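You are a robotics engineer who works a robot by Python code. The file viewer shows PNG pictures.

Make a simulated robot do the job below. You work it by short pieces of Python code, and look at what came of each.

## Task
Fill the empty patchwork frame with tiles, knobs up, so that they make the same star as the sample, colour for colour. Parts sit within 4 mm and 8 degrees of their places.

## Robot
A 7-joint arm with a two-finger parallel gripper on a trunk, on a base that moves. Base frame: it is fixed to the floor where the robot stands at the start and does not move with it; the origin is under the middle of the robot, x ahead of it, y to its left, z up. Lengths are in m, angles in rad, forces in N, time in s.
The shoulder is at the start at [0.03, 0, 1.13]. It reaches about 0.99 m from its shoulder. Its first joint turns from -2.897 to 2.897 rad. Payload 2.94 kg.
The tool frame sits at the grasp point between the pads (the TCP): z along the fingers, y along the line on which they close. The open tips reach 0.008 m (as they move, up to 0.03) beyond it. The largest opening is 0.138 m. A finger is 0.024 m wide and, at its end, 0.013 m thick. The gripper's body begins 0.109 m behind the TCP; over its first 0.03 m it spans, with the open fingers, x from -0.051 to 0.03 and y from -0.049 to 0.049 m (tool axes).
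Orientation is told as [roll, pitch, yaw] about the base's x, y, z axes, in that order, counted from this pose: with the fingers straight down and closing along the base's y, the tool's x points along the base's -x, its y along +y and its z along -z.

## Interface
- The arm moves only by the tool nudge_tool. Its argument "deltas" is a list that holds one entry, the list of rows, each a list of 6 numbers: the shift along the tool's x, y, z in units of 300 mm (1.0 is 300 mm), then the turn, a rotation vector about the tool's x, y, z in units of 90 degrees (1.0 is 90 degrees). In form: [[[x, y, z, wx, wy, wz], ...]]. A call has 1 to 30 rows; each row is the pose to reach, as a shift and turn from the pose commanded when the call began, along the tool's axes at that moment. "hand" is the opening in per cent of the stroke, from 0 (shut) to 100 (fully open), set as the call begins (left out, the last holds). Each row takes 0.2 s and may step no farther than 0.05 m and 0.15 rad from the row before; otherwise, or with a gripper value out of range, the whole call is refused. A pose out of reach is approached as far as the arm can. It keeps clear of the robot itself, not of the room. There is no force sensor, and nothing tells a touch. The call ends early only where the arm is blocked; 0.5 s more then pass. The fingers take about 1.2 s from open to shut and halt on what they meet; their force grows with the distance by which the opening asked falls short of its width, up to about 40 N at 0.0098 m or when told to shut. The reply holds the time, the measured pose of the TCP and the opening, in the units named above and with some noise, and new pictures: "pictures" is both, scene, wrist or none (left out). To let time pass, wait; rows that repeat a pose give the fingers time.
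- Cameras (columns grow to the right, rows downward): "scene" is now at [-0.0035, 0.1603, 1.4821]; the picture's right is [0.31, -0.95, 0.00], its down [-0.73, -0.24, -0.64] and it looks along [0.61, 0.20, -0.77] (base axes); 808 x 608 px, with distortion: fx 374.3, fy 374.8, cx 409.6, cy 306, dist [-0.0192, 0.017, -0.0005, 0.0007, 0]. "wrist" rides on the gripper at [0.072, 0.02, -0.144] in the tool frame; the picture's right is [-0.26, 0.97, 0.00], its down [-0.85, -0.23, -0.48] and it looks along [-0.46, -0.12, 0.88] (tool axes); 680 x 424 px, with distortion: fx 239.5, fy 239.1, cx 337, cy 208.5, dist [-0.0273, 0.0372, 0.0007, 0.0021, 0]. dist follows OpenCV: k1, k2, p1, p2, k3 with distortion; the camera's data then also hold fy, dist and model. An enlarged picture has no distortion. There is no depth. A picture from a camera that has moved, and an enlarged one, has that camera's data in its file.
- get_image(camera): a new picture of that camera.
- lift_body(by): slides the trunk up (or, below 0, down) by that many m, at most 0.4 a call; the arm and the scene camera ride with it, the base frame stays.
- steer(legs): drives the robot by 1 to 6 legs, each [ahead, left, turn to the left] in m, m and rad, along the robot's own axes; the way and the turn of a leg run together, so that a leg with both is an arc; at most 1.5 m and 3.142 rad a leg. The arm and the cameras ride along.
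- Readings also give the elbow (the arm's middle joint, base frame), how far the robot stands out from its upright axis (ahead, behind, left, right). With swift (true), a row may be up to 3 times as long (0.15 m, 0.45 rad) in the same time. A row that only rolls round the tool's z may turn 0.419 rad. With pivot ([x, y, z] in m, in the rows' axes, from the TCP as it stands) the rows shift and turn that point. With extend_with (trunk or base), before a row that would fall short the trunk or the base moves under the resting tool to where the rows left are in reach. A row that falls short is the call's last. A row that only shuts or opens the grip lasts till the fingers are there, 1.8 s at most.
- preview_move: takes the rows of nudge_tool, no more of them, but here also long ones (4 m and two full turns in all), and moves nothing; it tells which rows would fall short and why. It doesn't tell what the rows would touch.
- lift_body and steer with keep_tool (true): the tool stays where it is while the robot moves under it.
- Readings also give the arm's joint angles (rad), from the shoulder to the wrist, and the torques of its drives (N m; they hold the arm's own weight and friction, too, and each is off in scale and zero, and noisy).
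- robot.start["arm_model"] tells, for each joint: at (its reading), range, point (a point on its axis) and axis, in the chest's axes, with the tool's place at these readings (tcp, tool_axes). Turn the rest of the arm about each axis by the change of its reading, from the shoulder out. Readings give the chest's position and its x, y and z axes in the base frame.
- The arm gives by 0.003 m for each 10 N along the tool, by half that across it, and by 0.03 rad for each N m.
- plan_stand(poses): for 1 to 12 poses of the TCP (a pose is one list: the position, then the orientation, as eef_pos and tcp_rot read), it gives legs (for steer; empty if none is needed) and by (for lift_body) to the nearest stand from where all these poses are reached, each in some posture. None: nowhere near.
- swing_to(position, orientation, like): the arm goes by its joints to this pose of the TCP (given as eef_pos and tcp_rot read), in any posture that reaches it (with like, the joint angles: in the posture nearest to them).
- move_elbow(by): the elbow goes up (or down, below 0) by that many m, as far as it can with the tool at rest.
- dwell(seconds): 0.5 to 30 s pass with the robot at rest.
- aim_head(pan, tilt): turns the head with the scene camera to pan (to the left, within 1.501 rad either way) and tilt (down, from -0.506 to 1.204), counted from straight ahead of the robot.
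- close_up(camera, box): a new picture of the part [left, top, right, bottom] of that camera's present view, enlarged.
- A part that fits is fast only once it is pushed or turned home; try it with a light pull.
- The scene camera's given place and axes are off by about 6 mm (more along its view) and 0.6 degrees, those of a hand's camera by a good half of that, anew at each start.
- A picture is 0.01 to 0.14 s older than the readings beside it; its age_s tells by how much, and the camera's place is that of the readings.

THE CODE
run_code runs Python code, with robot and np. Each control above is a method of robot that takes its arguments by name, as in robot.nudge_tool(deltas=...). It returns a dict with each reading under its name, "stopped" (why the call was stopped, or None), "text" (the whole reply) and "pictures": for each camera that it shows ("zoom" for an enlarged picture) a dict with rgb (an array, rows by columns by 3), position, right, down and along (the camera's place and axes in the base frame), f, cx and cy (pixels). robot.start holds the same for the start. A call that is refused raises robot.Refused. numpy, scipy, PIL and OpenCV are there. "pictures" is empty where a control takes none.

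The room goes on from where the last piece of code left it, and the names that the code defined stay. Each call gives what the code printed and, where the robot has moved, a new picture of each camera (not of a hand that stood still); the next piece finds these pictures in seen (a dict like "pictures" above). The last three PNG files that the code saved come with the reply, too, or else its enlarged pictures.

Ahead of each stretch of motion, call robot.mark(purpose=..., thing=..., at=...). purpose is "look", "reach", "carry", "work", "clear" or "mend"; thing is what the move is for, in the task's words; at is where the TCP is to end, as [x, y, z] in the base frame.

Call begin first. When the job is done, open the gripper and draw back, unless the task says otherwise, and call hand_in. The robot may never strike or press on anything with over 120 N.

Request:
begin()

```text
The code runs in /workdir/runs/start0.
t: 0.0
eef_pos: [0.4295, 0.0541, 1.1102]
tcp_rot: [0.0, 0.0, 0.0]
opening: 0.138
joint angles: [-0.194, 0.091, -0.059, 1.874, 0.005, 1.176, 0.133]
joint torques: [0.45, -11.14, 0.19, -7.81, 0.03, -0.01, 0.01]
elbow: [0.0942, 0.0121, 1.4832]
trunk travel left (down, up): [-0.35, 0.104]
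robot x, y, heading: [-0.0024, 0.0028, 0.002]
stands out: [0.48, 0.283, 0.283, 0.283]
chest position: [-0.0006, -0.0001, 1.1297]
chest axes: [[1.0, 0.0, 0.0], [0.0, 1.0, 0.0], [0.0, 0.0, 1.0]]
head pan, tilt: [0.319, 0.876]
at 0 s; pictures: scene, wrist
```

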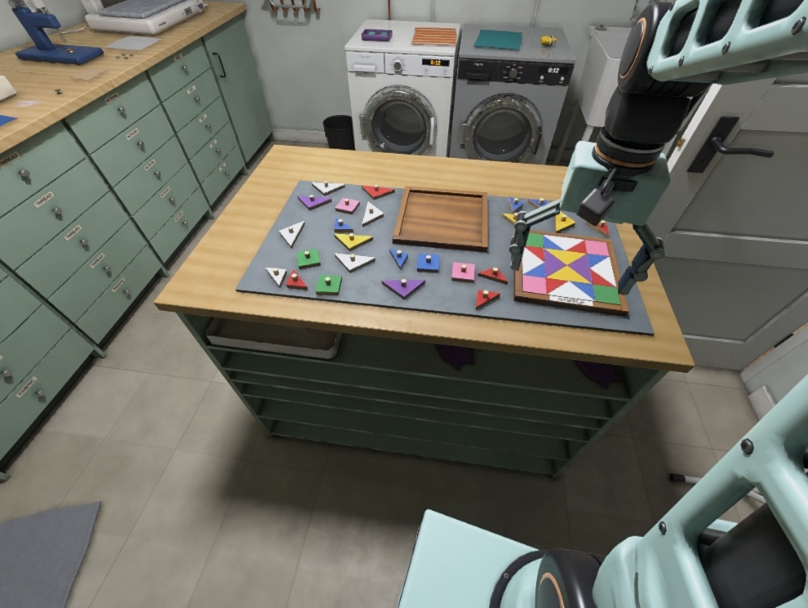

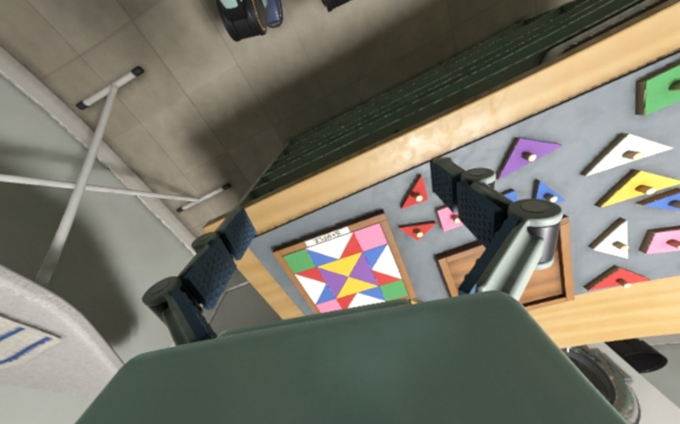

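```python
import json, cv2
from PIL import Image
print({k:(v if k!='pictures' else None) for k,v in robot.start.items()})
def save(p,name): Image.fromarray(p['rgb']).save(name)
r=robot.close_up(camera='scene',box=[490,180,670,340]); z=r['pictures']['zoom']; print({k:v for k,v in z.items() if k!='rgb'}, z['rgb'].shape); save(z,'a.png')
r=robot.close_up(camera='scene',box=[240,165,420,315]); save(r['pictures']['zoom'],'b.png')
r=robot.close_up(camera='scene',box=[360,170,540,320]); save(r['pictures']['zoom'],'c.png')
```

```text
{'stopped': None, 'text': 't: 0.0\neef_pos: [0.4295, 0.0541, 1.1102]\ntcp_rot: [0.0, 0.0, 0.0]\nopening: 0.138\njoint angles: [-0.194, 0.091, -0.059, 1.874, 0.005, 1.176, 0.133]\njoint torques: [0.45, -11.14, 0.19, -7.81, 0.03, -0.01, 0.01]\nelbow: [0.0942, 0.0121, 1.4832]\ntrunk travel left (down, up): [-0.35, 0.104]\nrobot x, y, heading: [-0.0024, 0.0028, 0.002]\nstands out: [0.48, 0.283, 0.283, 0.283]\nchest position: [-0.0006, -0.0001, 1.1297]\nchest axes: [[1.0, 0.0, 0.0], [0.0, 1.0, 0.0], [0.0, 0.0, 1.0]]\nhead pan, tilt: [0.319, 0.876]', 't': 0.0, 'eef_pos': [0.4295, 0.0541, 1.1102], 'tcp_rot': [0.0, 0.0, 0.0], 'opening': 0.138, 'joint angles': [-0.194, 0.091, -0.059, 1.874, 0.005, 1.176, 0.133], 'joint torques': [0.45, -11.14, 0.19, -7.81, 0.03, -0.01, 0.01], 'elbow': [0.0942, 0.0121, 1.4832], 'trunk travel left (down, up)': [-0.35, 0.104], 'robot x, y, heading': [-0.0024, 0.0028, 0.002], 'stands out': [0.48, 0.283, 0.283, 0.283], 'chest position': [-0.0006, -0.0001, 1.1297], 'chest axes': [[1.0, 0.0, 0.0], [0.0, 1.0, 0.0], [0.0, 0.0, 1.0]], 'head pan, tilt': [0.319, 0.876], 'pictures': None, 'arm_model': {'at': [-0.19373, 0.09128, -0.05986, 1.87448, 0.00611, 1.176, 0.13177], 'range': [[-2.86234, 2.86234], [-1.46608, 2.05949], [-2.56563, 2.56563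], [0.03491, 2.56563], [-2.86234, 2.86234], [-2.00713, 2.00713], [-3.00197, 3.00197]], 'point': [[0.03, 0.0, -0.14], [0.03, 0.0, 0.0], [0.0397, 0.0019, 0.1075], [0.096, 0.0109, 0.3554], [0.2115, 0.0264, 0.3439], [0.4293, 0.0553, 0.2523], [0.4293, 0.0553, 0.1823]], 'axis': [[0.0, 0.0, -1.0], [-0.1925, 0.9813, 0.0], [0.0895, 0.0176, 0.9958], [-0.1337, 0.991, -0.0055], [0.915, 0.1213, -0.3847], [-0.1314, 0.9913, 0.0001], [-0.0001, 0.0001, -1.0]], 'slides': [False, False, False, False, False, False, False], 'tcp': [0.4292, 0.0553, -0.0197], 'tool_axes': [[-1.0, 0.0001, 0.0001], [0.0001, 1.0, 0.0001], [-0.0001, 0.0001, -1.0]]}}
{'position': array([-0.0035,  0.1603,  1.4821]), 'right': array([ 0.3142, -0.9494,  0.    ]), 'down': array([-0.7297, -0.2415, -0.6397]), 'along': array([ 0.6073,  0.201 , -0.7687]), 'f': 1421.1, 'cx': -245.1, 'cy': 479.1, 'age_s': 0.039} (609, 808, 3)
at 0 s; pictures: a.png, b.png, c.png
```

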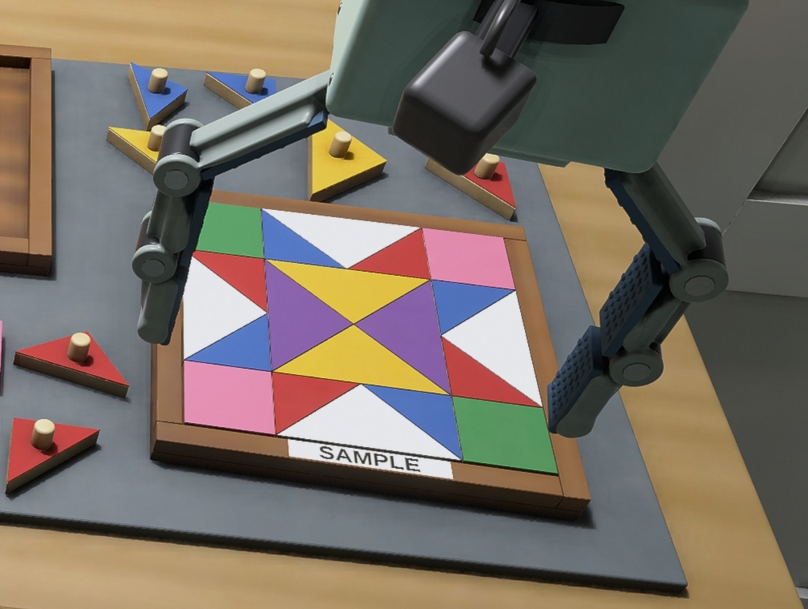

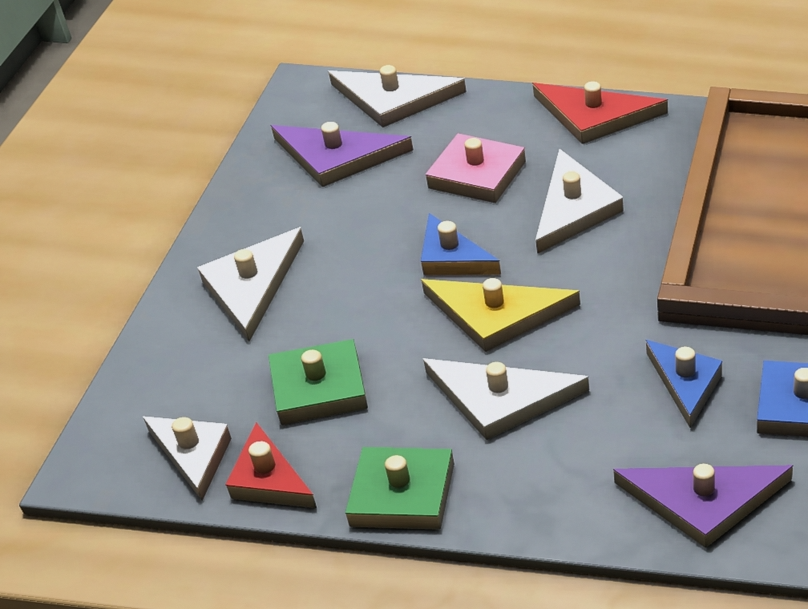

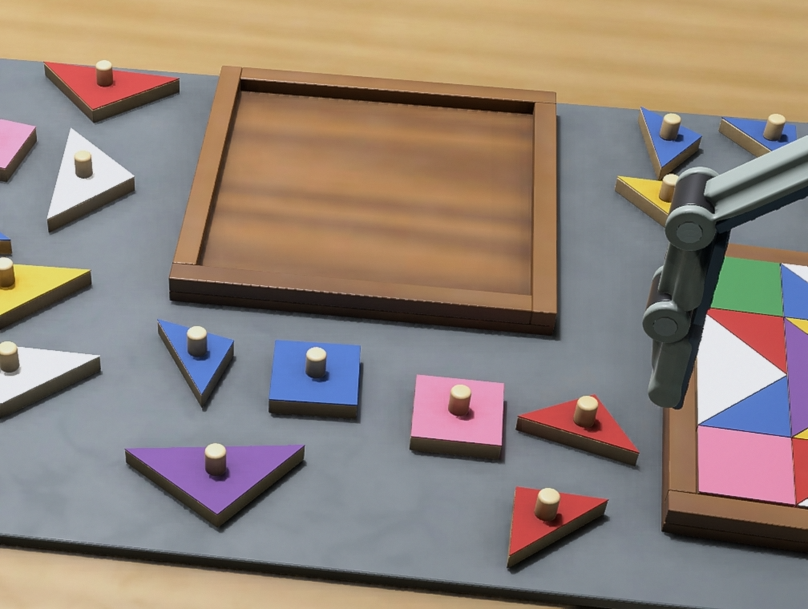

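```python
S0=robot.start['pictures']['scene']; W0=robot.start['pictures']['wrist']
print({k:v for k,v in S0.items() if k!='rgb'}); print({k:v for k,v in W0.items() if k!='rgb'})
r=robot.close_up(camera='wrist',box=[260,160,480,320]); zw=r['pictures']['zoom']; save(zw,'a.png');print({k:v for k,v in zw.items() if k!='rgb'},zw['rgb'].shape)
r=robot.close_up(camera='wrist',box=[480,60,680,300]); zw2=r['pictures']['zoom']; save(zw2,'b.png');print({k:v for k,v in zw2.items() if k!='rgb'},zw2['rgb'].shape)
r=robot.close_up(camera='scene',box=[490,180,630,285]); zs=r['pictures']['zoom']; save(zs,'c.png');print({k:v for k,v in zs.items() if k!='rgb'},zs['rgb'].shape)
```

```text
{'position': array([-0.0035,  0.1603,  1.4821]), 'right': array([ 0.3142, -0.9494,  0.    ]), 'down': array([-0.7297, -0.2415, -0.6397]), 'along': array([ 0.6073,  0.201 , -0.7687]), 'f': 374.3, 'cx': 409.6, 'cy': 306.0, 'fy': 374.8, 'dist': array([-0.0192,  0.017 , -0.0005,  0.0007,  0.    ]), 'model': 'radial', 'age_s': 0.039}
{'position': array([0.356 , 0.0756, 1.253 ]), 'right': array([2.615e-01, 9.652e-01, 9.000e-04]), 'down': array([ 0.8491, -0.2305,  0.4753]), 'along': array([ 0.4589, -0.1236, -0.8799]), 'f': 239.5, 'cx': 337.0, 'cy': 208.5, 'fy': 239.1, 'dist': array([-0.0273,  0.0372,  0.0007,  0.0021,  0.    ]), 'model': 'radial', 'age_s': 0.03}
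{'position': array([0.356 , 0.0756, 1.253 ]), 'right': array([2.615e-01, 9.652e-01, 9.000e-04]), 'down': array([ 0.8491, -0.2305,  0.4753]), 'along': array([ 0.4589, -0.1236, -0.8799]), 'f': 629.3, 'cx': 253.7, 'cy': 128.3, 'age_s': 0.03} (423, 680, 3)
{'position': array([0.356 , 0.0756, 1.253 ]), 'right': array([2.615e-01, 9.652e-01, 9.000e-04]), 'down': array([ 0.8491, -0.2305,  0.4753]), 'along': array([ 0.4589, -0.1236, -0.8799]), 'f': 422.1, 'cx': 49.1, 'cy': 261.7, 'age_s': 0.03} (423, 680, 3)
{'position': array([-0.0035,  0.1603,  1.4821]), 'right': array([ 0.3142, -0.9494,  0.    ]), 'down': array([-0.7297, -0.2415, -0.6397]), 'along': array([ 0.6073,  0.201 , -0.7687]), 'f': 2148.0, 'cx': -461.7, 'cy': 727.1, 'age_s': 0.039} (609, 808, 3)
at 0 s; pictures: a.png, b.png, c.png
```

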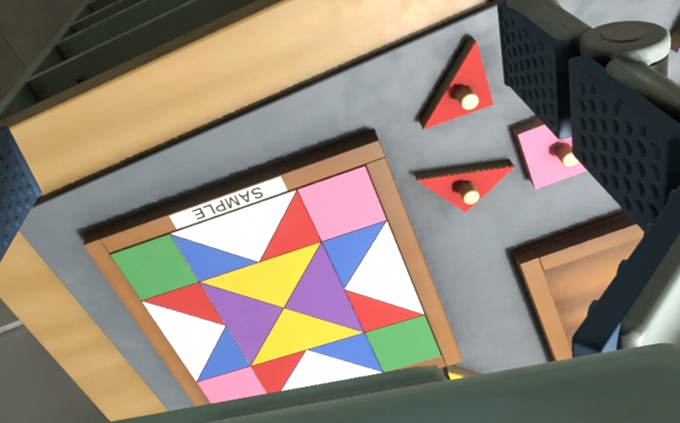

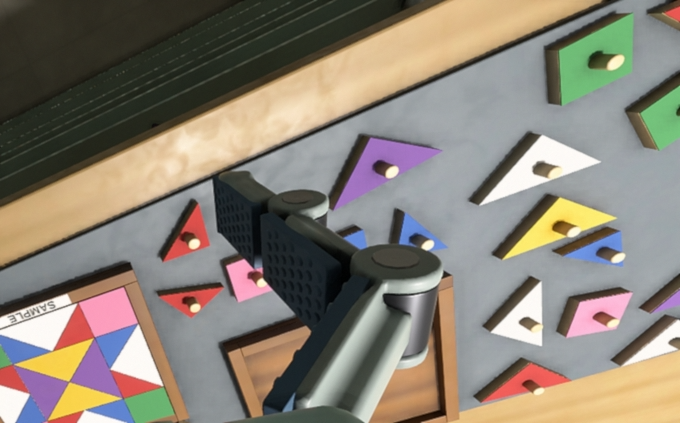

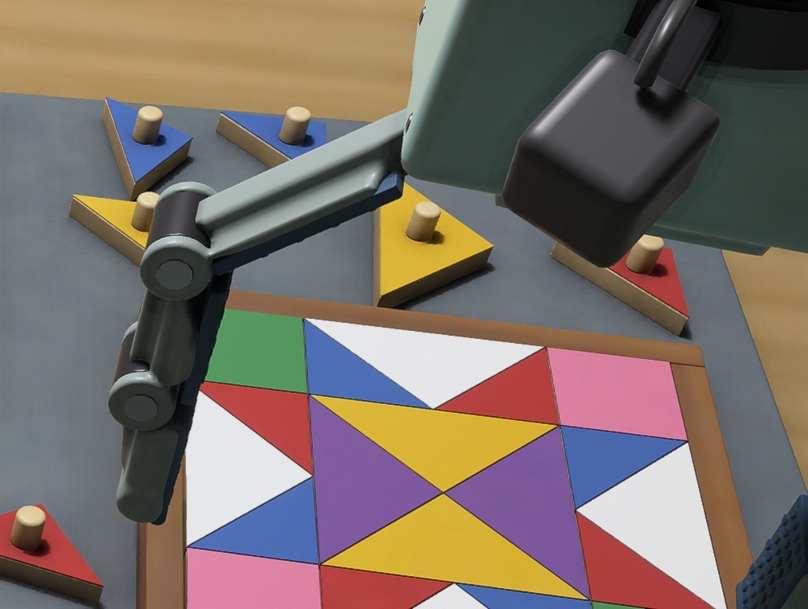

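```python
def ray(c,u,v):
    u=np.asarray(u,float); v=np.asarray(v,float)
    if 'dist' in c and c.get('dist') is not None:
        K=np.array([[c['f'],0,c['cx']],[0,c.get('fy',c['f']),c['cy']],[0,0,1]])
        p=cv2.undistortPoints(np.stack([u,v],-1).reshape(-1,1,2),K,np.array(c['dist'],float)).reshape(u.shape+(2,))
        x,y=p[...,0],p[...,1]
    else:
        x=(u-c['cx'])/c['f']; y=(v-c['cy'])/c.get('fy',c['f'])
    d=x[...,None]*np.array(c['right'])+y[...,None]*np.array(c['down'])+np.array(c['along'])
    return d/np.linalg.norm(d,axis=-1,keepdims=True)
def onz(c,u,v,z):
    d=ray(c,u,v); o=np.array(c['position']); t=(z-o[2])/d[...,2]
    return o+d*t[...,None]
def proj(c,P):
    P=np.asarray(P,float)-np.array(c['position'])
    Z=P@np.array(c['along']); x=P@np.array(c['right'])/Z; y=P@np.array(c['down'])/Z
    if c.get('dist') is not None:
        k1,k2,p1,p2,k3=c['dist']; r2=x*x+y*y; g=1+k1*r2+k2*r2*r2+k3*r2**3
        x,y=x*g+2*p1*x*y+p2*(r2+2*x*x), y*g+p1*(r2+2*y*y)+2*p2*x*y
    return np.stack([c['f']*x+c['cx'],c.get('fy',c['f'])*y+c['cy']],-1)
def tri(obs):
    A=np.zeros((3,3));b=np.zeros(3)
    for c,u,v in obs:
        d=ray(c,u,v);M=np.eye(3)-np.outer(d,d);A+=M;b+=M@np.array(c['position'])
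    P=np.linalg.solve(A,b)
    return P,[np.linalg.norm(np.cross(P-np.array(c['position']),ray(c,u,v))) for c,u,v in obs]
pairs=[((354,324),(284,307)),((184,422),(366,166)),((557,474),(110,254)),((273,371),(322,241)),((452,395),(201,282)),((265,259),(362,332)),((431,280),(251,365)),((79,340),(470,198)),((42,426),(470,102))]
for a,b in pairs:
    P,e=tri([(z,*a),(zw,*b)]); print(P.round(4),np.round(e,4))
```

```text
[ 0.7655 -0.0042  0.8256] [0.0022 0.0022]
[0.625  0.0937 0.8427] [0.0015 0.0015]
[ 0.6384 -0.1151  0.8601] [0.0041 0.0041]
[0.6897 0.0457 0.8392] [0.0016 0.0016]
[ 0.7015 -0.0617  0.8425] [0.0027 0.0027]
[0.8348 0.0566 0.8075] [0.0009 0.0009]
[ 0.843  -0.0561  0.8133] [0.0027 0.0027]
[0.6768 0.1671 0.8412] [0.0008 0.0008]
[0.5867 0.1744 0.8508] [0.0017 0.0017]
at 0 s; pictures: none, as the robot has not moved
```

```python
def ortho(c,z0,xr,yr,res=0.001,rgb=None):
    xs=np.arange(xr[1],xr[0],-res); ys=np.arange(yr[1],yr[0],-res)
    X,Y=np.meshgrid(xs,ys,indexing='ij'); P=np.stack([X,Y,np.full_like(X,z0)],-1)
    uv=proj(c,P).astype(np.float32)
    return cv2.remap(c['rgb'] if rgb is None else rgb,uv[...,0],uv[...,1],cv2.INTER_CUBIC)
def grid(im,xr,yr,res,step=0.1):
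    im=im.copy()
    for x in np.arange(np.ceil(xr[0]/step)*step,xr[1],step):
        i=int(round((xr[1]-x)/res)); cv2.line(im,(0,i),(im.shape[1],i),(0,255,255),1); cv2.putText(im,f'{x:.2f}',(2,i-2),0,0.4,(255,255,0),1)
    for y in np.arange(np.ceil(yr[0]/step)*step,yr[1],step):
        j=int(round((yr[1]-y)/res)); cv2.line(im,(j,0),(j,im.shape[0]),(0,255,255),1); cv2.putText(im,f'{y:.2f}',(j+2,12),0,0.4,(255,255,0),1)
    return im
xr=(0.3,1.3);yr=(-0.4,1.0)
Image.fromarray(grid(ortho(S0,0.83,xr,yr,0.00125),xr,yr,0.00125)).save('a.png')
for n,uv in dict(tnl=(155,304),tnr=(694,367),tfl=(275,146),mnl=(236,290),mnr=(652,333),mfl=(299,181)).items(): print(n,onz(S0,*uv,0.815).round(3))
for n,uv in dict(fl=(273,436),fr=(555,477)).items(): print(n,onz(S0,*uv,0.0).round(3))
am=robot.start['arm_model']
```

```text
tnl [0.342 0.903 0.815]
tnr [ 0.552 -0.27   0.815]
tfl [1.085 1.034 0.815]
mnl [0.439 0.748 0.815]
mnr [ 0.617 -0.195  0.815]
mfl [0.908 0.838 0.815]
fl [0.352 0.855 0.   ]
fr [ 0.548 -0.23   0.   ]
at 0 s; pictures: a.png
```

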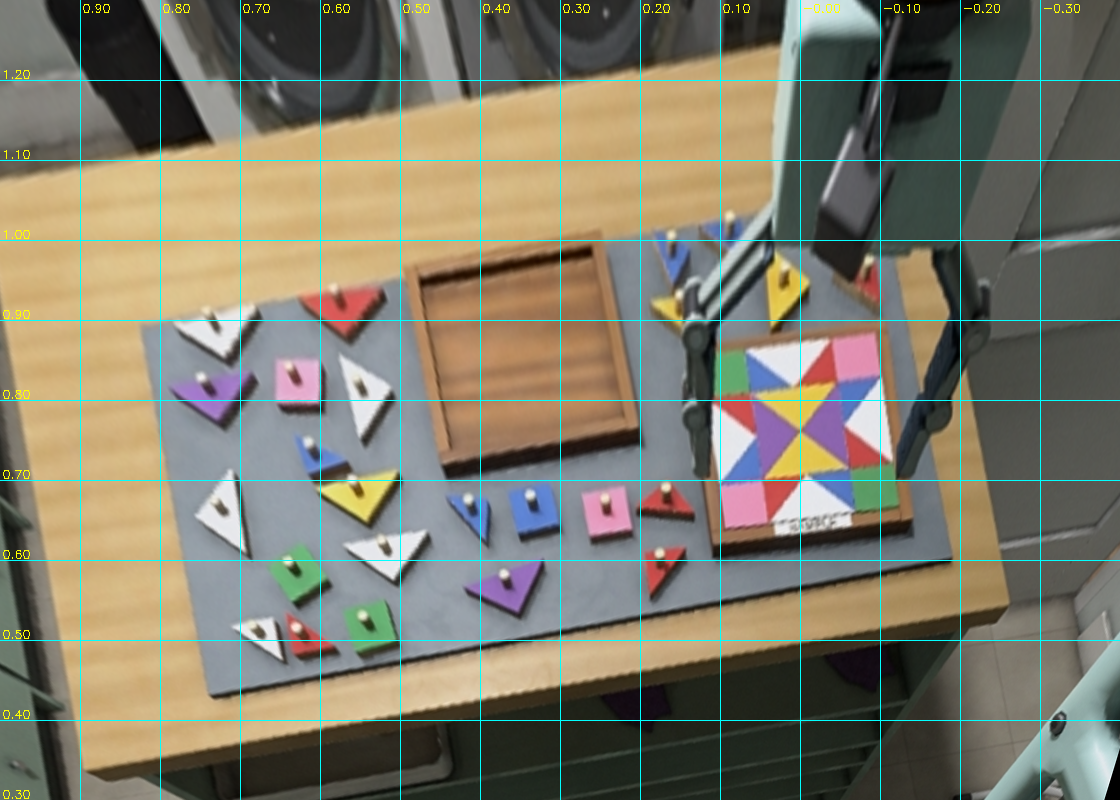

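```python
r=robot.close_up(camera='wrist',box=[180,0,480,187]); zb=r['pictures']['zoom']; 
im=(255*(zb['rgb']/255.)**0.6).astype(np.uint8); Image.fromarray(im).save('a.png');print({k:v for k,v in zb.items() if k!='rgb'})
r=robot.close_up(camera='scene',box=[340,400,620,608]); zc=r['pictures']['zoom']; im=(255*(zc['rgb']/255.)**0.6).astype(np.uint8); Image.fromarray(im).save('b.png');print({k:v for k,v in zc.items() if k!='rgb'})
r=robot.close_up(camera='scene',box=[140,270,400,466]); zd=r['pictures']['zoom']; im=(255*(zd['rgb']/255.)**0.6).astype(np.uint8); Image.fromarray(im).save('c.png');print({k:v for k,v in zd.items() if k!='rgb'})
print(robot.plan_stand(poses=[[0.93,0.43,0.87,0,0,0.18],[0.95,0.28,0.87,0,0,0.18]]))
```

```text
{'position': array([0.356 , 0.0756, 1.253 ]), 'right': array([2.615e-01, 9.652e-01, 9.000e-04]), 'down': array([ 0.8491, -0.2305,  0.4753]), 'along': array([ 0.4589, -0.1236, -0.8799]), 'f': 540.0, 'cx': 357.1, 'cy': 471.6, 'age_s': 0.03}
{'position': array([-0.0035,  0.1603,  1.4821]), 'right': array([ 0.3142, -0.9494,  0.    ]), 'down': array([-0.7297, -0.2415, -0.6397]), 'along': array([ 0.6073,  0.201 , -0.7687]), 'f': 1074.3, 'cx': 201.3, 'cy': -266.1, 'age_s': 0.039}
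{'position': array([-0.0035,  0.1603,  1.4821]), 'right': array([ 0.3142, -0.9494,  0.    ]), 'down': array([-0.7297, -0.2415, -0.6397]), 'along': array([ 0.6073,  0.201 , -0.7687]), 'f': 1154.2, 'cx': 837.5, 'cy': 112.0, 'age_s': 0.039}
{'stopped': None, 'text': 'legs: None\nby: None', 'legs': None, 'by': None, 'pictures': {}}
at 0 s; pictures: scene, wrist, a.png, b.png, c.png
```

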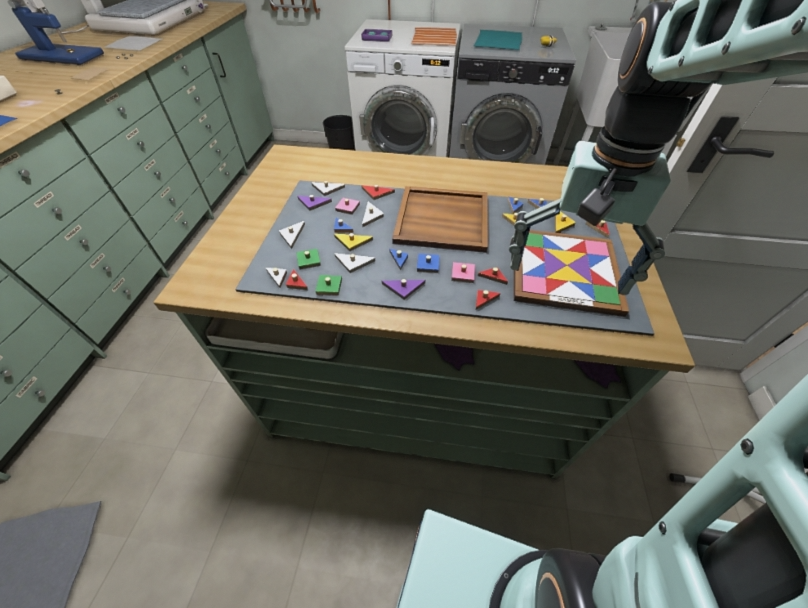

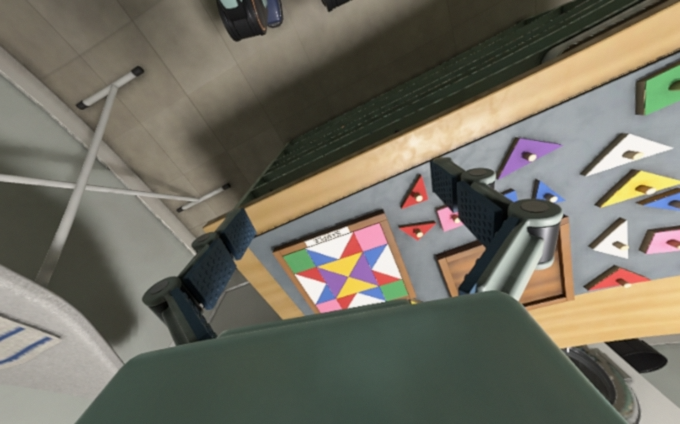

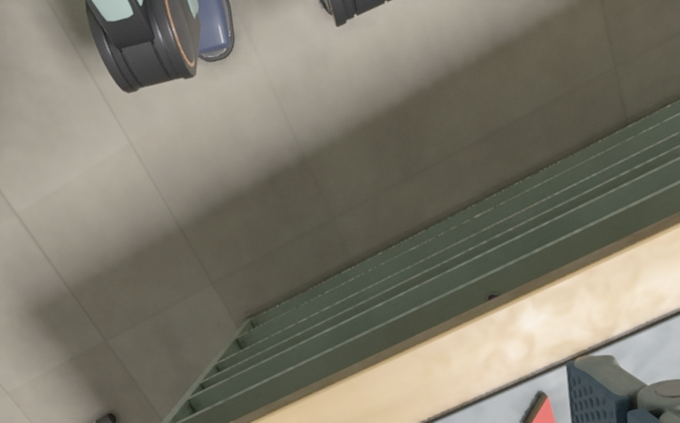

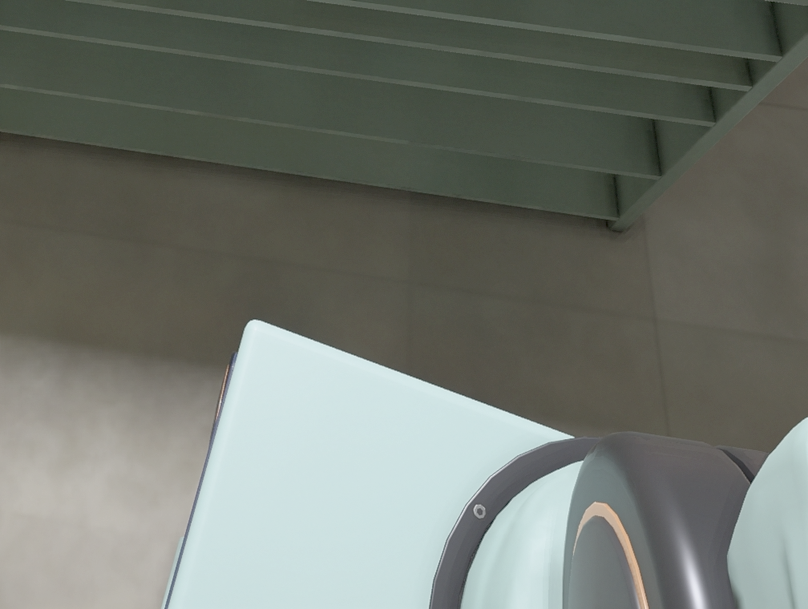

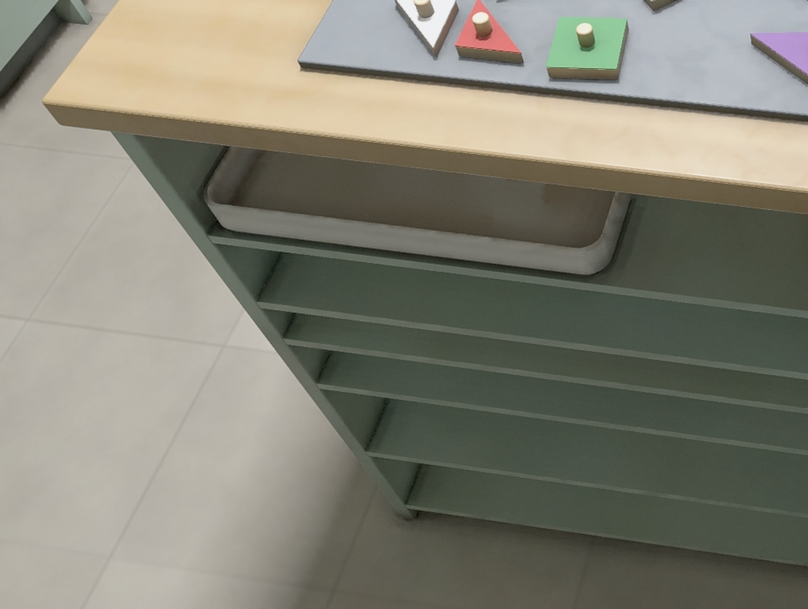

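```python
a=onz(zc,612,232,0); b=onz(zd,412,517,0); print(a,b)
a2=onz(zb,245,320,0); print(a2)
e=(b-a)[:2]; e/=np.linalg.norm(e); n=np.array([e[1],-e[0]]); print('heading',np.degrees(np.arctan2(n[1],n[0])),'dist',a[:2]@n,b[:2]@n,a2[:2]@n)
for z0 in (0.80,0.82,0.84): 
    p=onz(zd,44,101,z0); q=onz(S0,694,366,z0); print(z0,p,q,p[:2]@n,q[:2]@n)
for x in (0.7,0.75,0.8,0.85,0.88,0.9,0.92,0.95,1.0):
    print(x,robot.plan_stand(poses=[[x,0.34,0.87,0,0,0.18]])['text'].replace('\n',' '))
```

```text
[ 0.53782507 -0.2207966   0.        ] [0.34782119 0.85609798 0.        ]
[ 0.5615165  -0.24491551  0.        ]
heading 10.006104776053286 dist 0.4912802516837546 0.49128025168375467 0.5104205796915802
0.8 [0.35270492 0.9259407  0.8       ] [ 0.56721966 -0.27952562  0.8       ] 0.508225083949812 0.5100233761237963
0.82 [0.34226056 0.90349119 0.82      ] [ 0.55048547 -0.2666294   0.82      ] 0.4940389170138501 0.49578448107834955
0.84 [0.3318162  0.88104167 0.84      ] [ 0.53375127 -0.25373318  0.84      ] 0.4798527500778883 0.48154558603290265
0.7 legs: [[0.15, 0.15, 0.0]] by: 0.0
0.75 legs: [[0.15, 0.225, 0.0]] by: 0.0
0.8 legs: [[0.15, 0.225, 0.0]] by: 0.0
0.85 legs: None by: None
0.88 legs: None by: None
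0.9 legs: None by: None
0.92 legs: None by: None
0.95 legs: None by: None
1.0 legs: None by: None
at 0 s; pictures: scene, wrist
```

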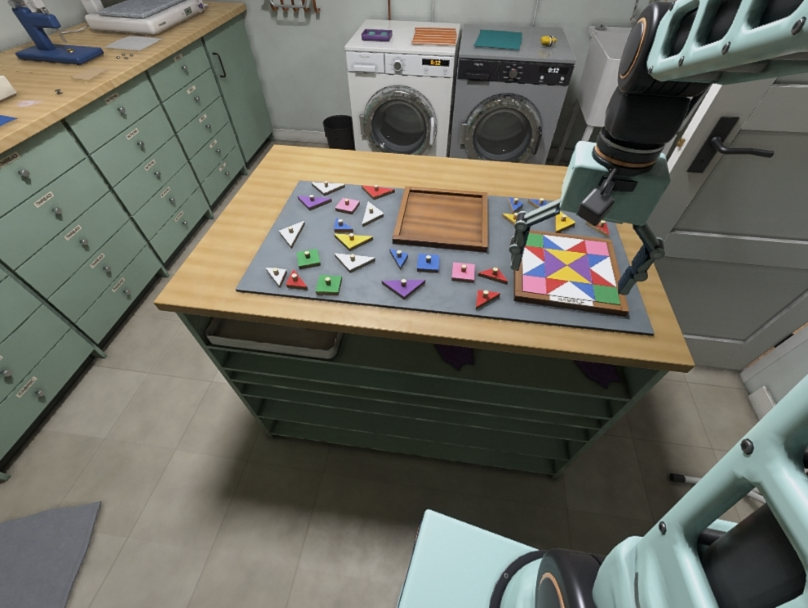

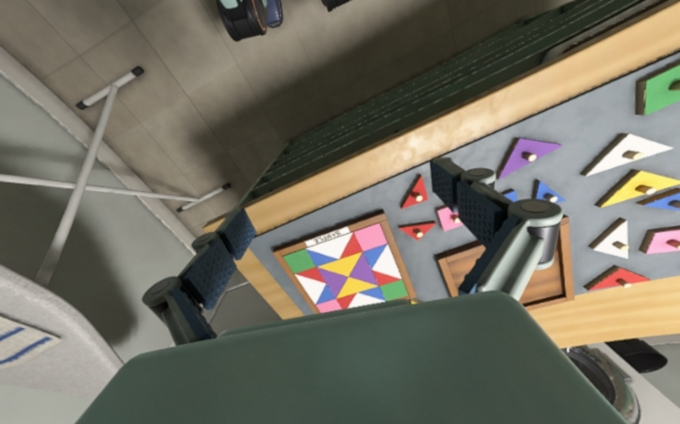

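```python
for y in (-0.2,-0.1,0.0,0.1,0.2,0.3,0.4,0.5,0.6,0.7):
    out=[]
    for x in (0.76,0.79,0.82,0.85,0.88):
        r=robot.plan_stand(poses=[[x,y,0.90,0,0,0.18]])
        L=r['legs']
        out.append(None if not L else (L[0],round(float(np.array(L[0][:2])@n),3),r['by']))
    print(y,out)
```

```text
-0.2 [([0.225, -0.15, 0.0], 0.196, 0.0), ([0.225, -0.15, 0.0], 0.196, 0.0), ([0.225, -0.15, 0.0], 0.196, 0.0), ([0.225, -0.15, 0.0], 0.196, 0.0), ([0.225, -0.15, 0.0], 0.196, 0.0)]
-0.1 [([0.15, -0.075, 0.0], 0.135, 0.0), ([0.225, -0.15, 0.0], 0.196, 0.0), ([0.225, -0.15, 0.0], 0.196, 0.0), ([0.225, -0.15, 0.0], 0.196, 0.0), ([0.225, -0.15, 0.0], 0.196, 0.0)]
0.0 [([0.15, 0.0, 0.0], 0.148, 0.0), ([0.225, -0.15, 0.0], 0.196, 0.0), ([0.225, -0.15, 0.0], 0.196, 0.0), ([0.225, -0.15, 0.0], 0.196, 0.0), ([0.225, -0.15, 0.0], 0.196, 0.0)]
0.1 [([0.15, 0.075, 0.0], 0.161, 0.0), ([0.225, -0.15, 0.0], 0.196, 0.0), ([0.225, -0.15, 0.0], 0.196, 0.0), ([0.225, -0.15, 0.0], 0.196, 0.0), ([0.225, -0.15, 0.0], 0.196, 0.0)]
0.2 [([0.15, 0.15, 0.0], 0.174, 0.0), ([0.15, 0.15, 0.0], 0.174, 0.0), ([0.15, 0.15, 0.0], 0.174, 0.0), ([0.15, 0.15, 0.0], 0.174, 0.0), None]
0.3 [([0.15, 0.225, 0.0], 0.187, 0.0), ([0.15, 0.225, 0.0], 0.187, 0.0), ([0.15, 0.225, 0.0], 0.187, 0.0), ([0.15, 0.225, 0.0], 0.187, 0.0), None]
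0.4 [([0.15, 0.225, 0.0], 0.187, 0.0), ([0.15, 0.225, 0.0], 0.187, 0.0), ([0.15, 0.225, 0.0], 0.187, 0.0), None, None]
0.5 [([0.15, 0.225, 0.0], 0.187, 0.0), ([0.15, 0.225, 0.0], 0.187, 0.0), None, None, None]
0.6 [([0.075, 0.525, 0.0], 0.165, 0.0), None, None, None, None]
0.7 [([0.45, 1.2, 0.0], 0.652, 0.0), ([0.45, 1.2, 0.0], 0.652, 0.0), ([0.45, 1.2, 0.0], 0.652, 0.0), ([0.45, 1.2, 0.0], 0.652, 0.0), None]
at 0 s; pictures: scene, wrist
```

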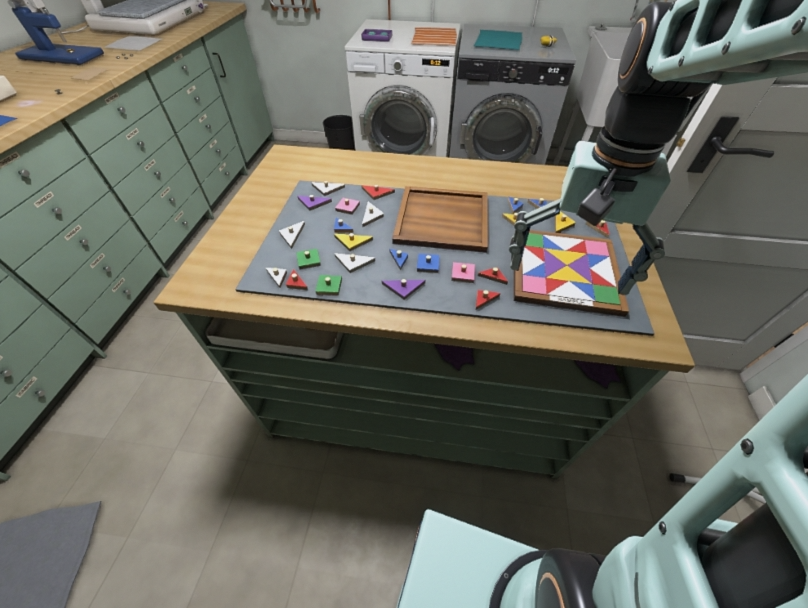

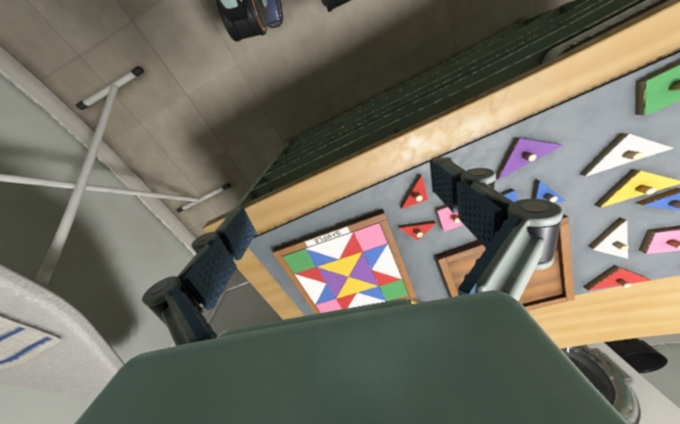

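```python
def zoom(cam,box):
    r=robot.close_up(camera=cam,box=[int(round(b)) for b in box]); z=r['pictures']['zoom']; return z
V0=[]
for bx in ([240,225,380,330],[270,170,410,275],[370,175,510,280],[370,225,510,330],[480,180,620,285],[500,220,640,325]):
    V0.append(zoom('scene',bx))
tx,ty=0.192*n[0]+0.184*(-n[1]),0.192*n[1]+0.184*n[0]
th=0.1746
c_,s_=np.cos(th/2),np.sin(th/2)
arc=np.array([tx*c_+ty*s_,-tx*s_+ty*c_])
print(tx,ty,arc)
leg=0.5*(arc+np.array([tx,ty]))-np.array([0.002,0])
print(leg)
robot.mark(purpose='reach',thing='tiles on the mat',at=[0.57,0.34,1.11])
r=robot.steer(legs=[[float(leg[0]),float(leg[1]),th]])
print(r['text'])
```

```text
0.15710896355204074 0.21456181759950566 [0.17521812 0.20004652]
[0.16416354 0.20730417]
t: 2.5
eef_pos: [0.5604, 0.3515, 1.1097]
tcp_rot: [0.0, 0.0, 0.171]
opening: 0.138
joint angles: [-0.194, 0.091, -0.059, 1.874, 0.005, 1.176, 0.133]
joint torques: [0.44, -11.32, -0.06, -7.62, 0.12, -0.16, -0.03]
elbow: [0.2386, 0.2488, 1.4844]
trunk travel left (down, up): [-0.35, 0.104]
robot x, y, heading: [0.1486, 0.2218, 0.172]
stands out: [0.48, 0.283, 0.283, 0.283]
chest position: [0.1455, 0.222, 1.1292]
chest axes: [[0.9853, 0.1711, 0.0003], [-0.1711, 0.9853, 0.0004], [-0.0002, -0.0004, 1.0]]
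head pan, tilt: [0.319, 0.876]
at 3 s; pictures: scene, wrist, 077_zoom.png, 078_zoom.png, 079_zoom.png
```

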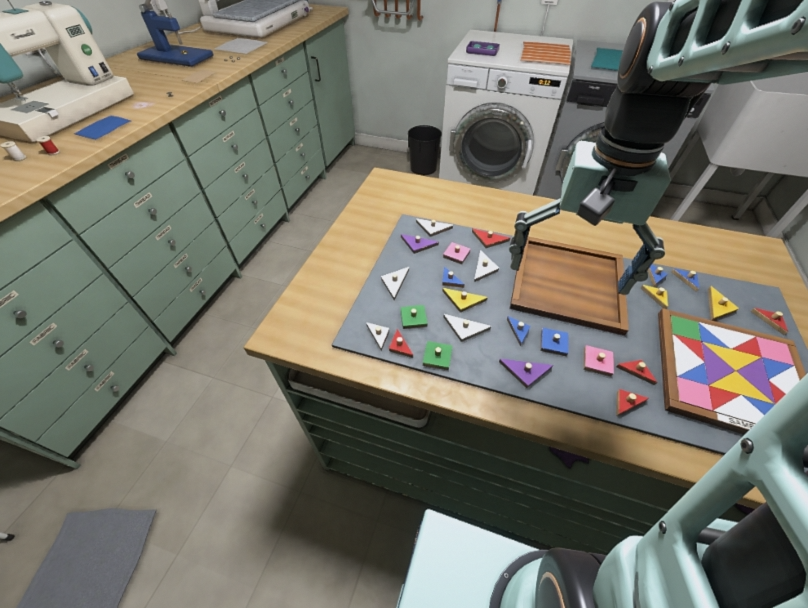

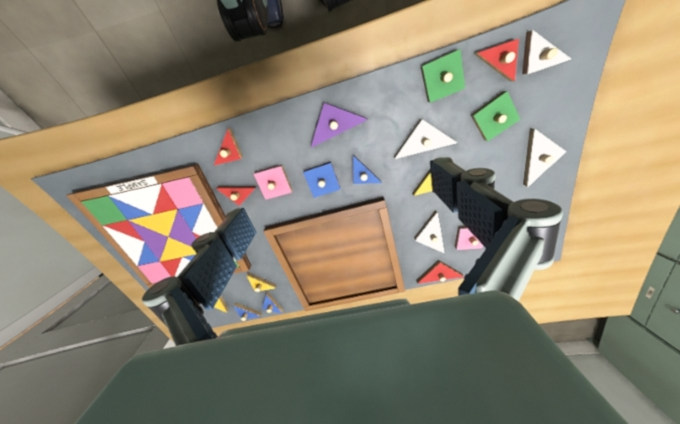

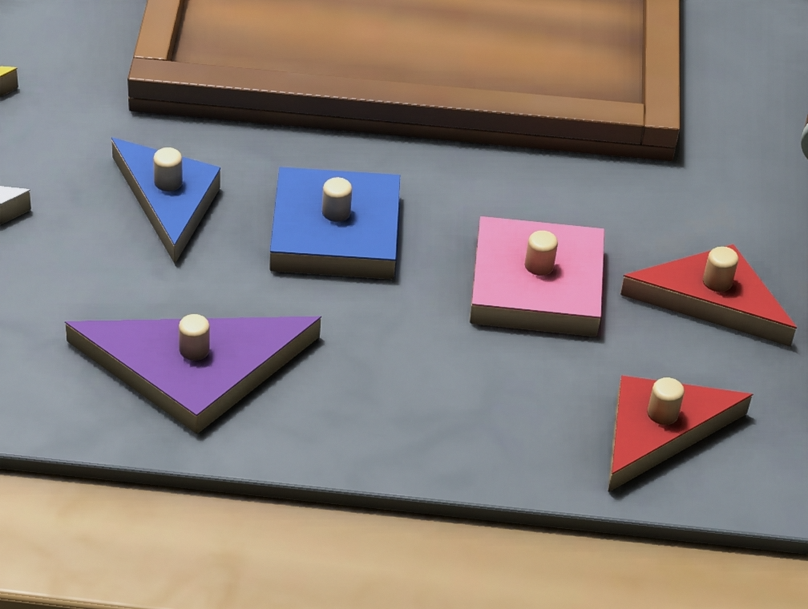

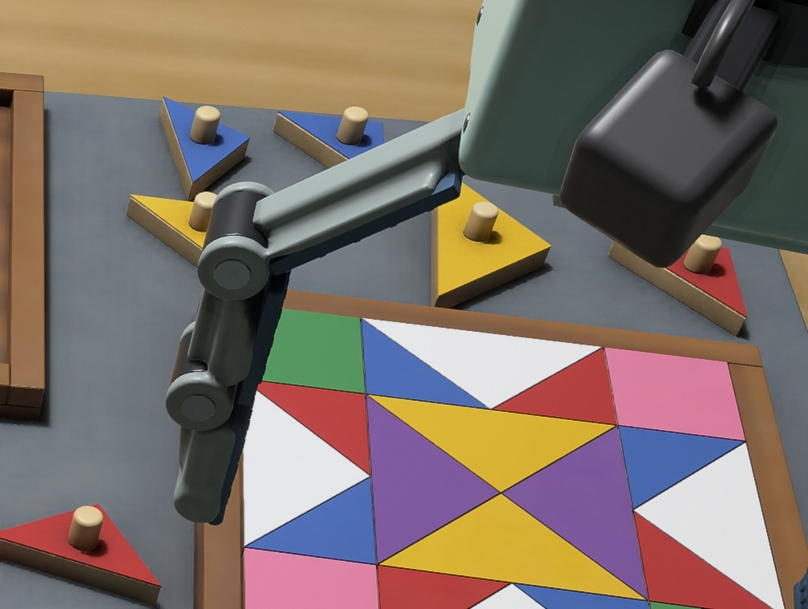

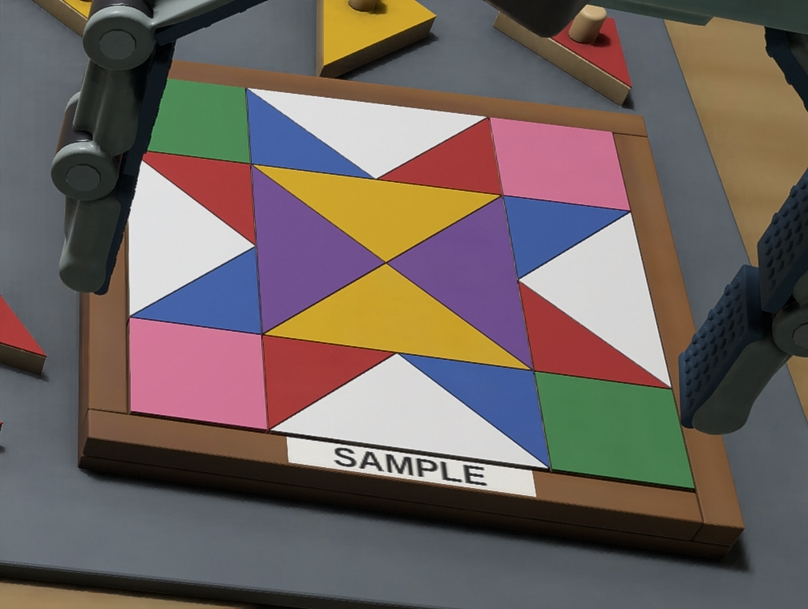

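```python
S1=seen['scene']; W1=seen['wrist']; R1=r
V1=[]
for bx in ([350,280,500,392],[370,205,520,317],[495,230,645,342],[490,305,660,432],[630,250,800,378],[650,300,808,440]):
    V1.append(zoom('scene',bx))
VW1=[]
for bx in ([400,20,600,145],[380,110,580,235],[200,90,400,215],[230,190,430,315],[60,150,270,290],[180,240,320,330]):
    VW1.append(zoom('wrist',bx))
save(V1[2],'a.png'); save(V1[4],'b.png'); save(VW1[3],'c.png')
for v in (S1,W1,V1[0],V1[1],VW1[0],VW1[1]): print({k:x for k,x in v.items() if k!='rgb'})
```

```text
{'position': array([0.1153, 0.3797, 1.4821]), 'right': array([ 4.719e-01, -8.816e-01, -3.000e-04]), 'down': array([-0.6775, -0.3625, -0.64  ]), 'along': array([ 0.5641,  0.3022, -0.7684]), 'f': 374.3, 'cx': 409.6, 'cy': 306.0, 'fy': 374.8, 'dist': array([-0.0192,  0.017 , -0.0005,  0.0007,  0.    ]), 'model': 'radial', 'age_s': 0.047}
{'position': array([0.4847, 0.3582, 1.2546]), 'right': array([0.0903, 0.996 , 0.001 ]), 'down': array([ 0.8748, -0.0798,  0.4779]), 'along': array([ 0.476 , -0.0423, -0.8785]), 'f': 239.5, 'cx': 337.0, 'cy': 208.5, 'fy': 239.1, 'dist': array([-0.0273,  0.0372,  0.0007,  0.0021,  0.    ]), 'model': 'radial', 'age_s': 0.038}
{'position': array([0.1153, 0.3797, 1.4821]), 'right': array([ 4.719e-01, -8.816e-01, -3.000e-04]), 'down': array([-0.6775, -0.3625, -0.64  ]), 'along': array([ 0.5641,  0.3022, -0.7684]), 'f': 2013.3, 'cx': 321.1, 'cy': 142.8, 'age_s': 0.047}
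{'position': array([0.1153, 0.3797, 1.4821]), 'right': array([ 4.719e-01, -8.816e-01, -3.000e-04]), 'down': array([-0.6775, -0.3625, -0.64  ]), 'along': array([ 0.5641,  0.3022, -0.7684]), 'f': 2013.3, 'cx': 213.1, 'cy': 546.8, 'age_s': 0.047}
{'position': array([0.4847, 0.3582, 1.2546]), 'right': array([0.0903, 0.996 , 0.001 ]), 'down': array([ 0.8748, -0.0798,  0.4779]), 'along': array([ 0.476 , -0.0423, -0.8785]), 'f': 799.2, 'cx': -191.7, 'cy': 630.9, 'age_s': 0.038}
{'position': array([0.4847, 0.3582, 1.2546]), 'right': array([0.0903, 0.996 , 0.001 ]), 'down': array([ 0.8748, -0.0798,  0.4779]), 'along': array([ 0.476 , -0.0423, -0.8785]), 'f': 807.3, 'cx': -135.3, 'cy': 334.0, 'age_s': 0.038}
at 3 s; pictures: a.png, b.png, c.png
```

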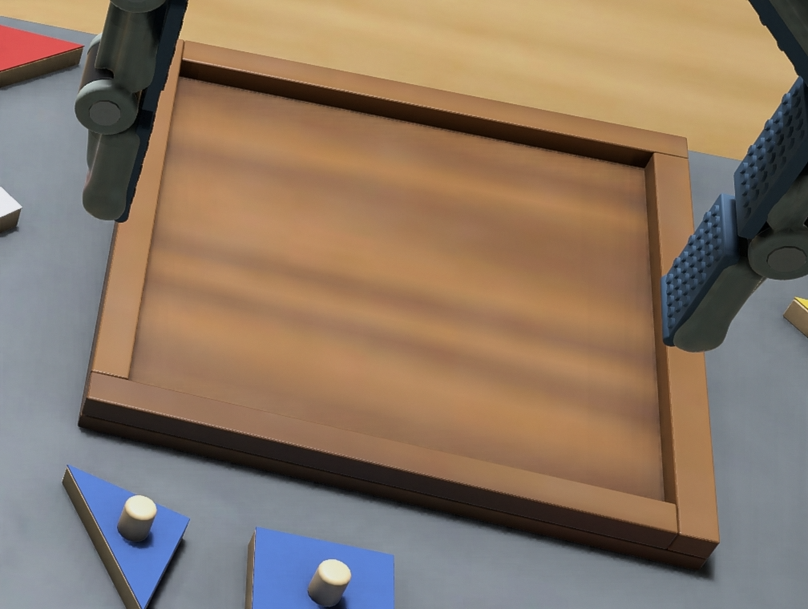

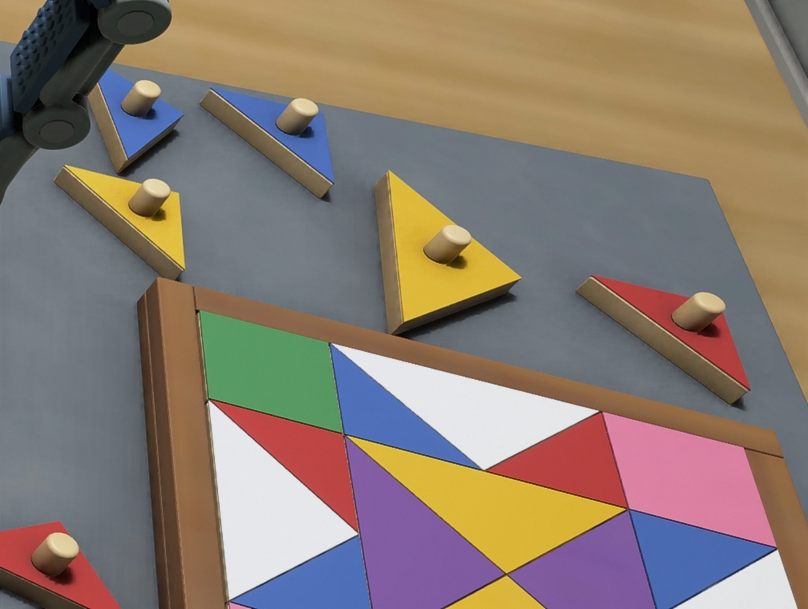

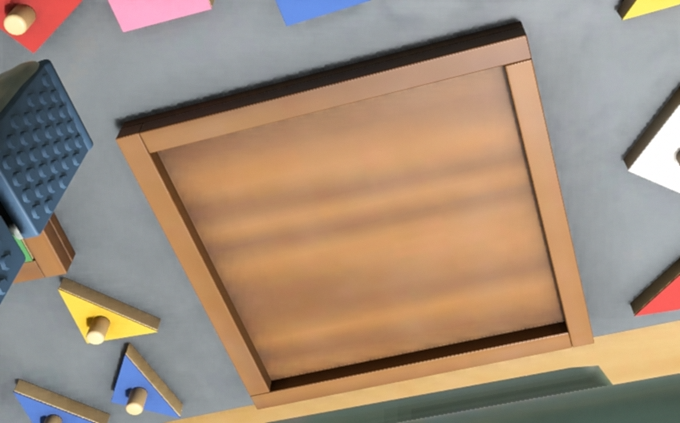

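```python
for i in range(4):
    r=robot.get_image(camera='wrist'); print({k:v for k,v in r.items() if k not in('pictures','text')}); p=r['pictures']['wrist']; print(p['position'],p['along'],p['right'])
r=robot.preview_move(deltas=[[[0,0,0.1,0,0,0]]]); print(r['text'])
save(V1[0],'a.png'); save(V1[1],'b.png'); save(V1[3],'c.png')
```

```text
{'stopped': None, 'taken': ''}
[0.4847 0.3582 1.2546] [ 0.476  -0.0423 -0.8785] [0.0903 0.996  0.001 ]
{'stopped': None, 'taken': ''}
[0.4847 0.3582 1.2546] [ 0.476  -0.0423 -0.8785] [0.0903 0.996  0.001 ]
{'stopped': None, 'taken': ''}
[0.4847 0.3582 1.2546] [ 0.476  -0.0423 -0.8785] [0.0903 0.996  0.001 ]
{'stopped': None, 'taken': ''}
[0.4847 0.3582 1.2546] [ 0.476  -0.0423 -0.8785] [0.0903 0.996  0.001 ]
every row is in reach
at 3 s; pictures: scene, wrist, a.png, b.png, c.png
```

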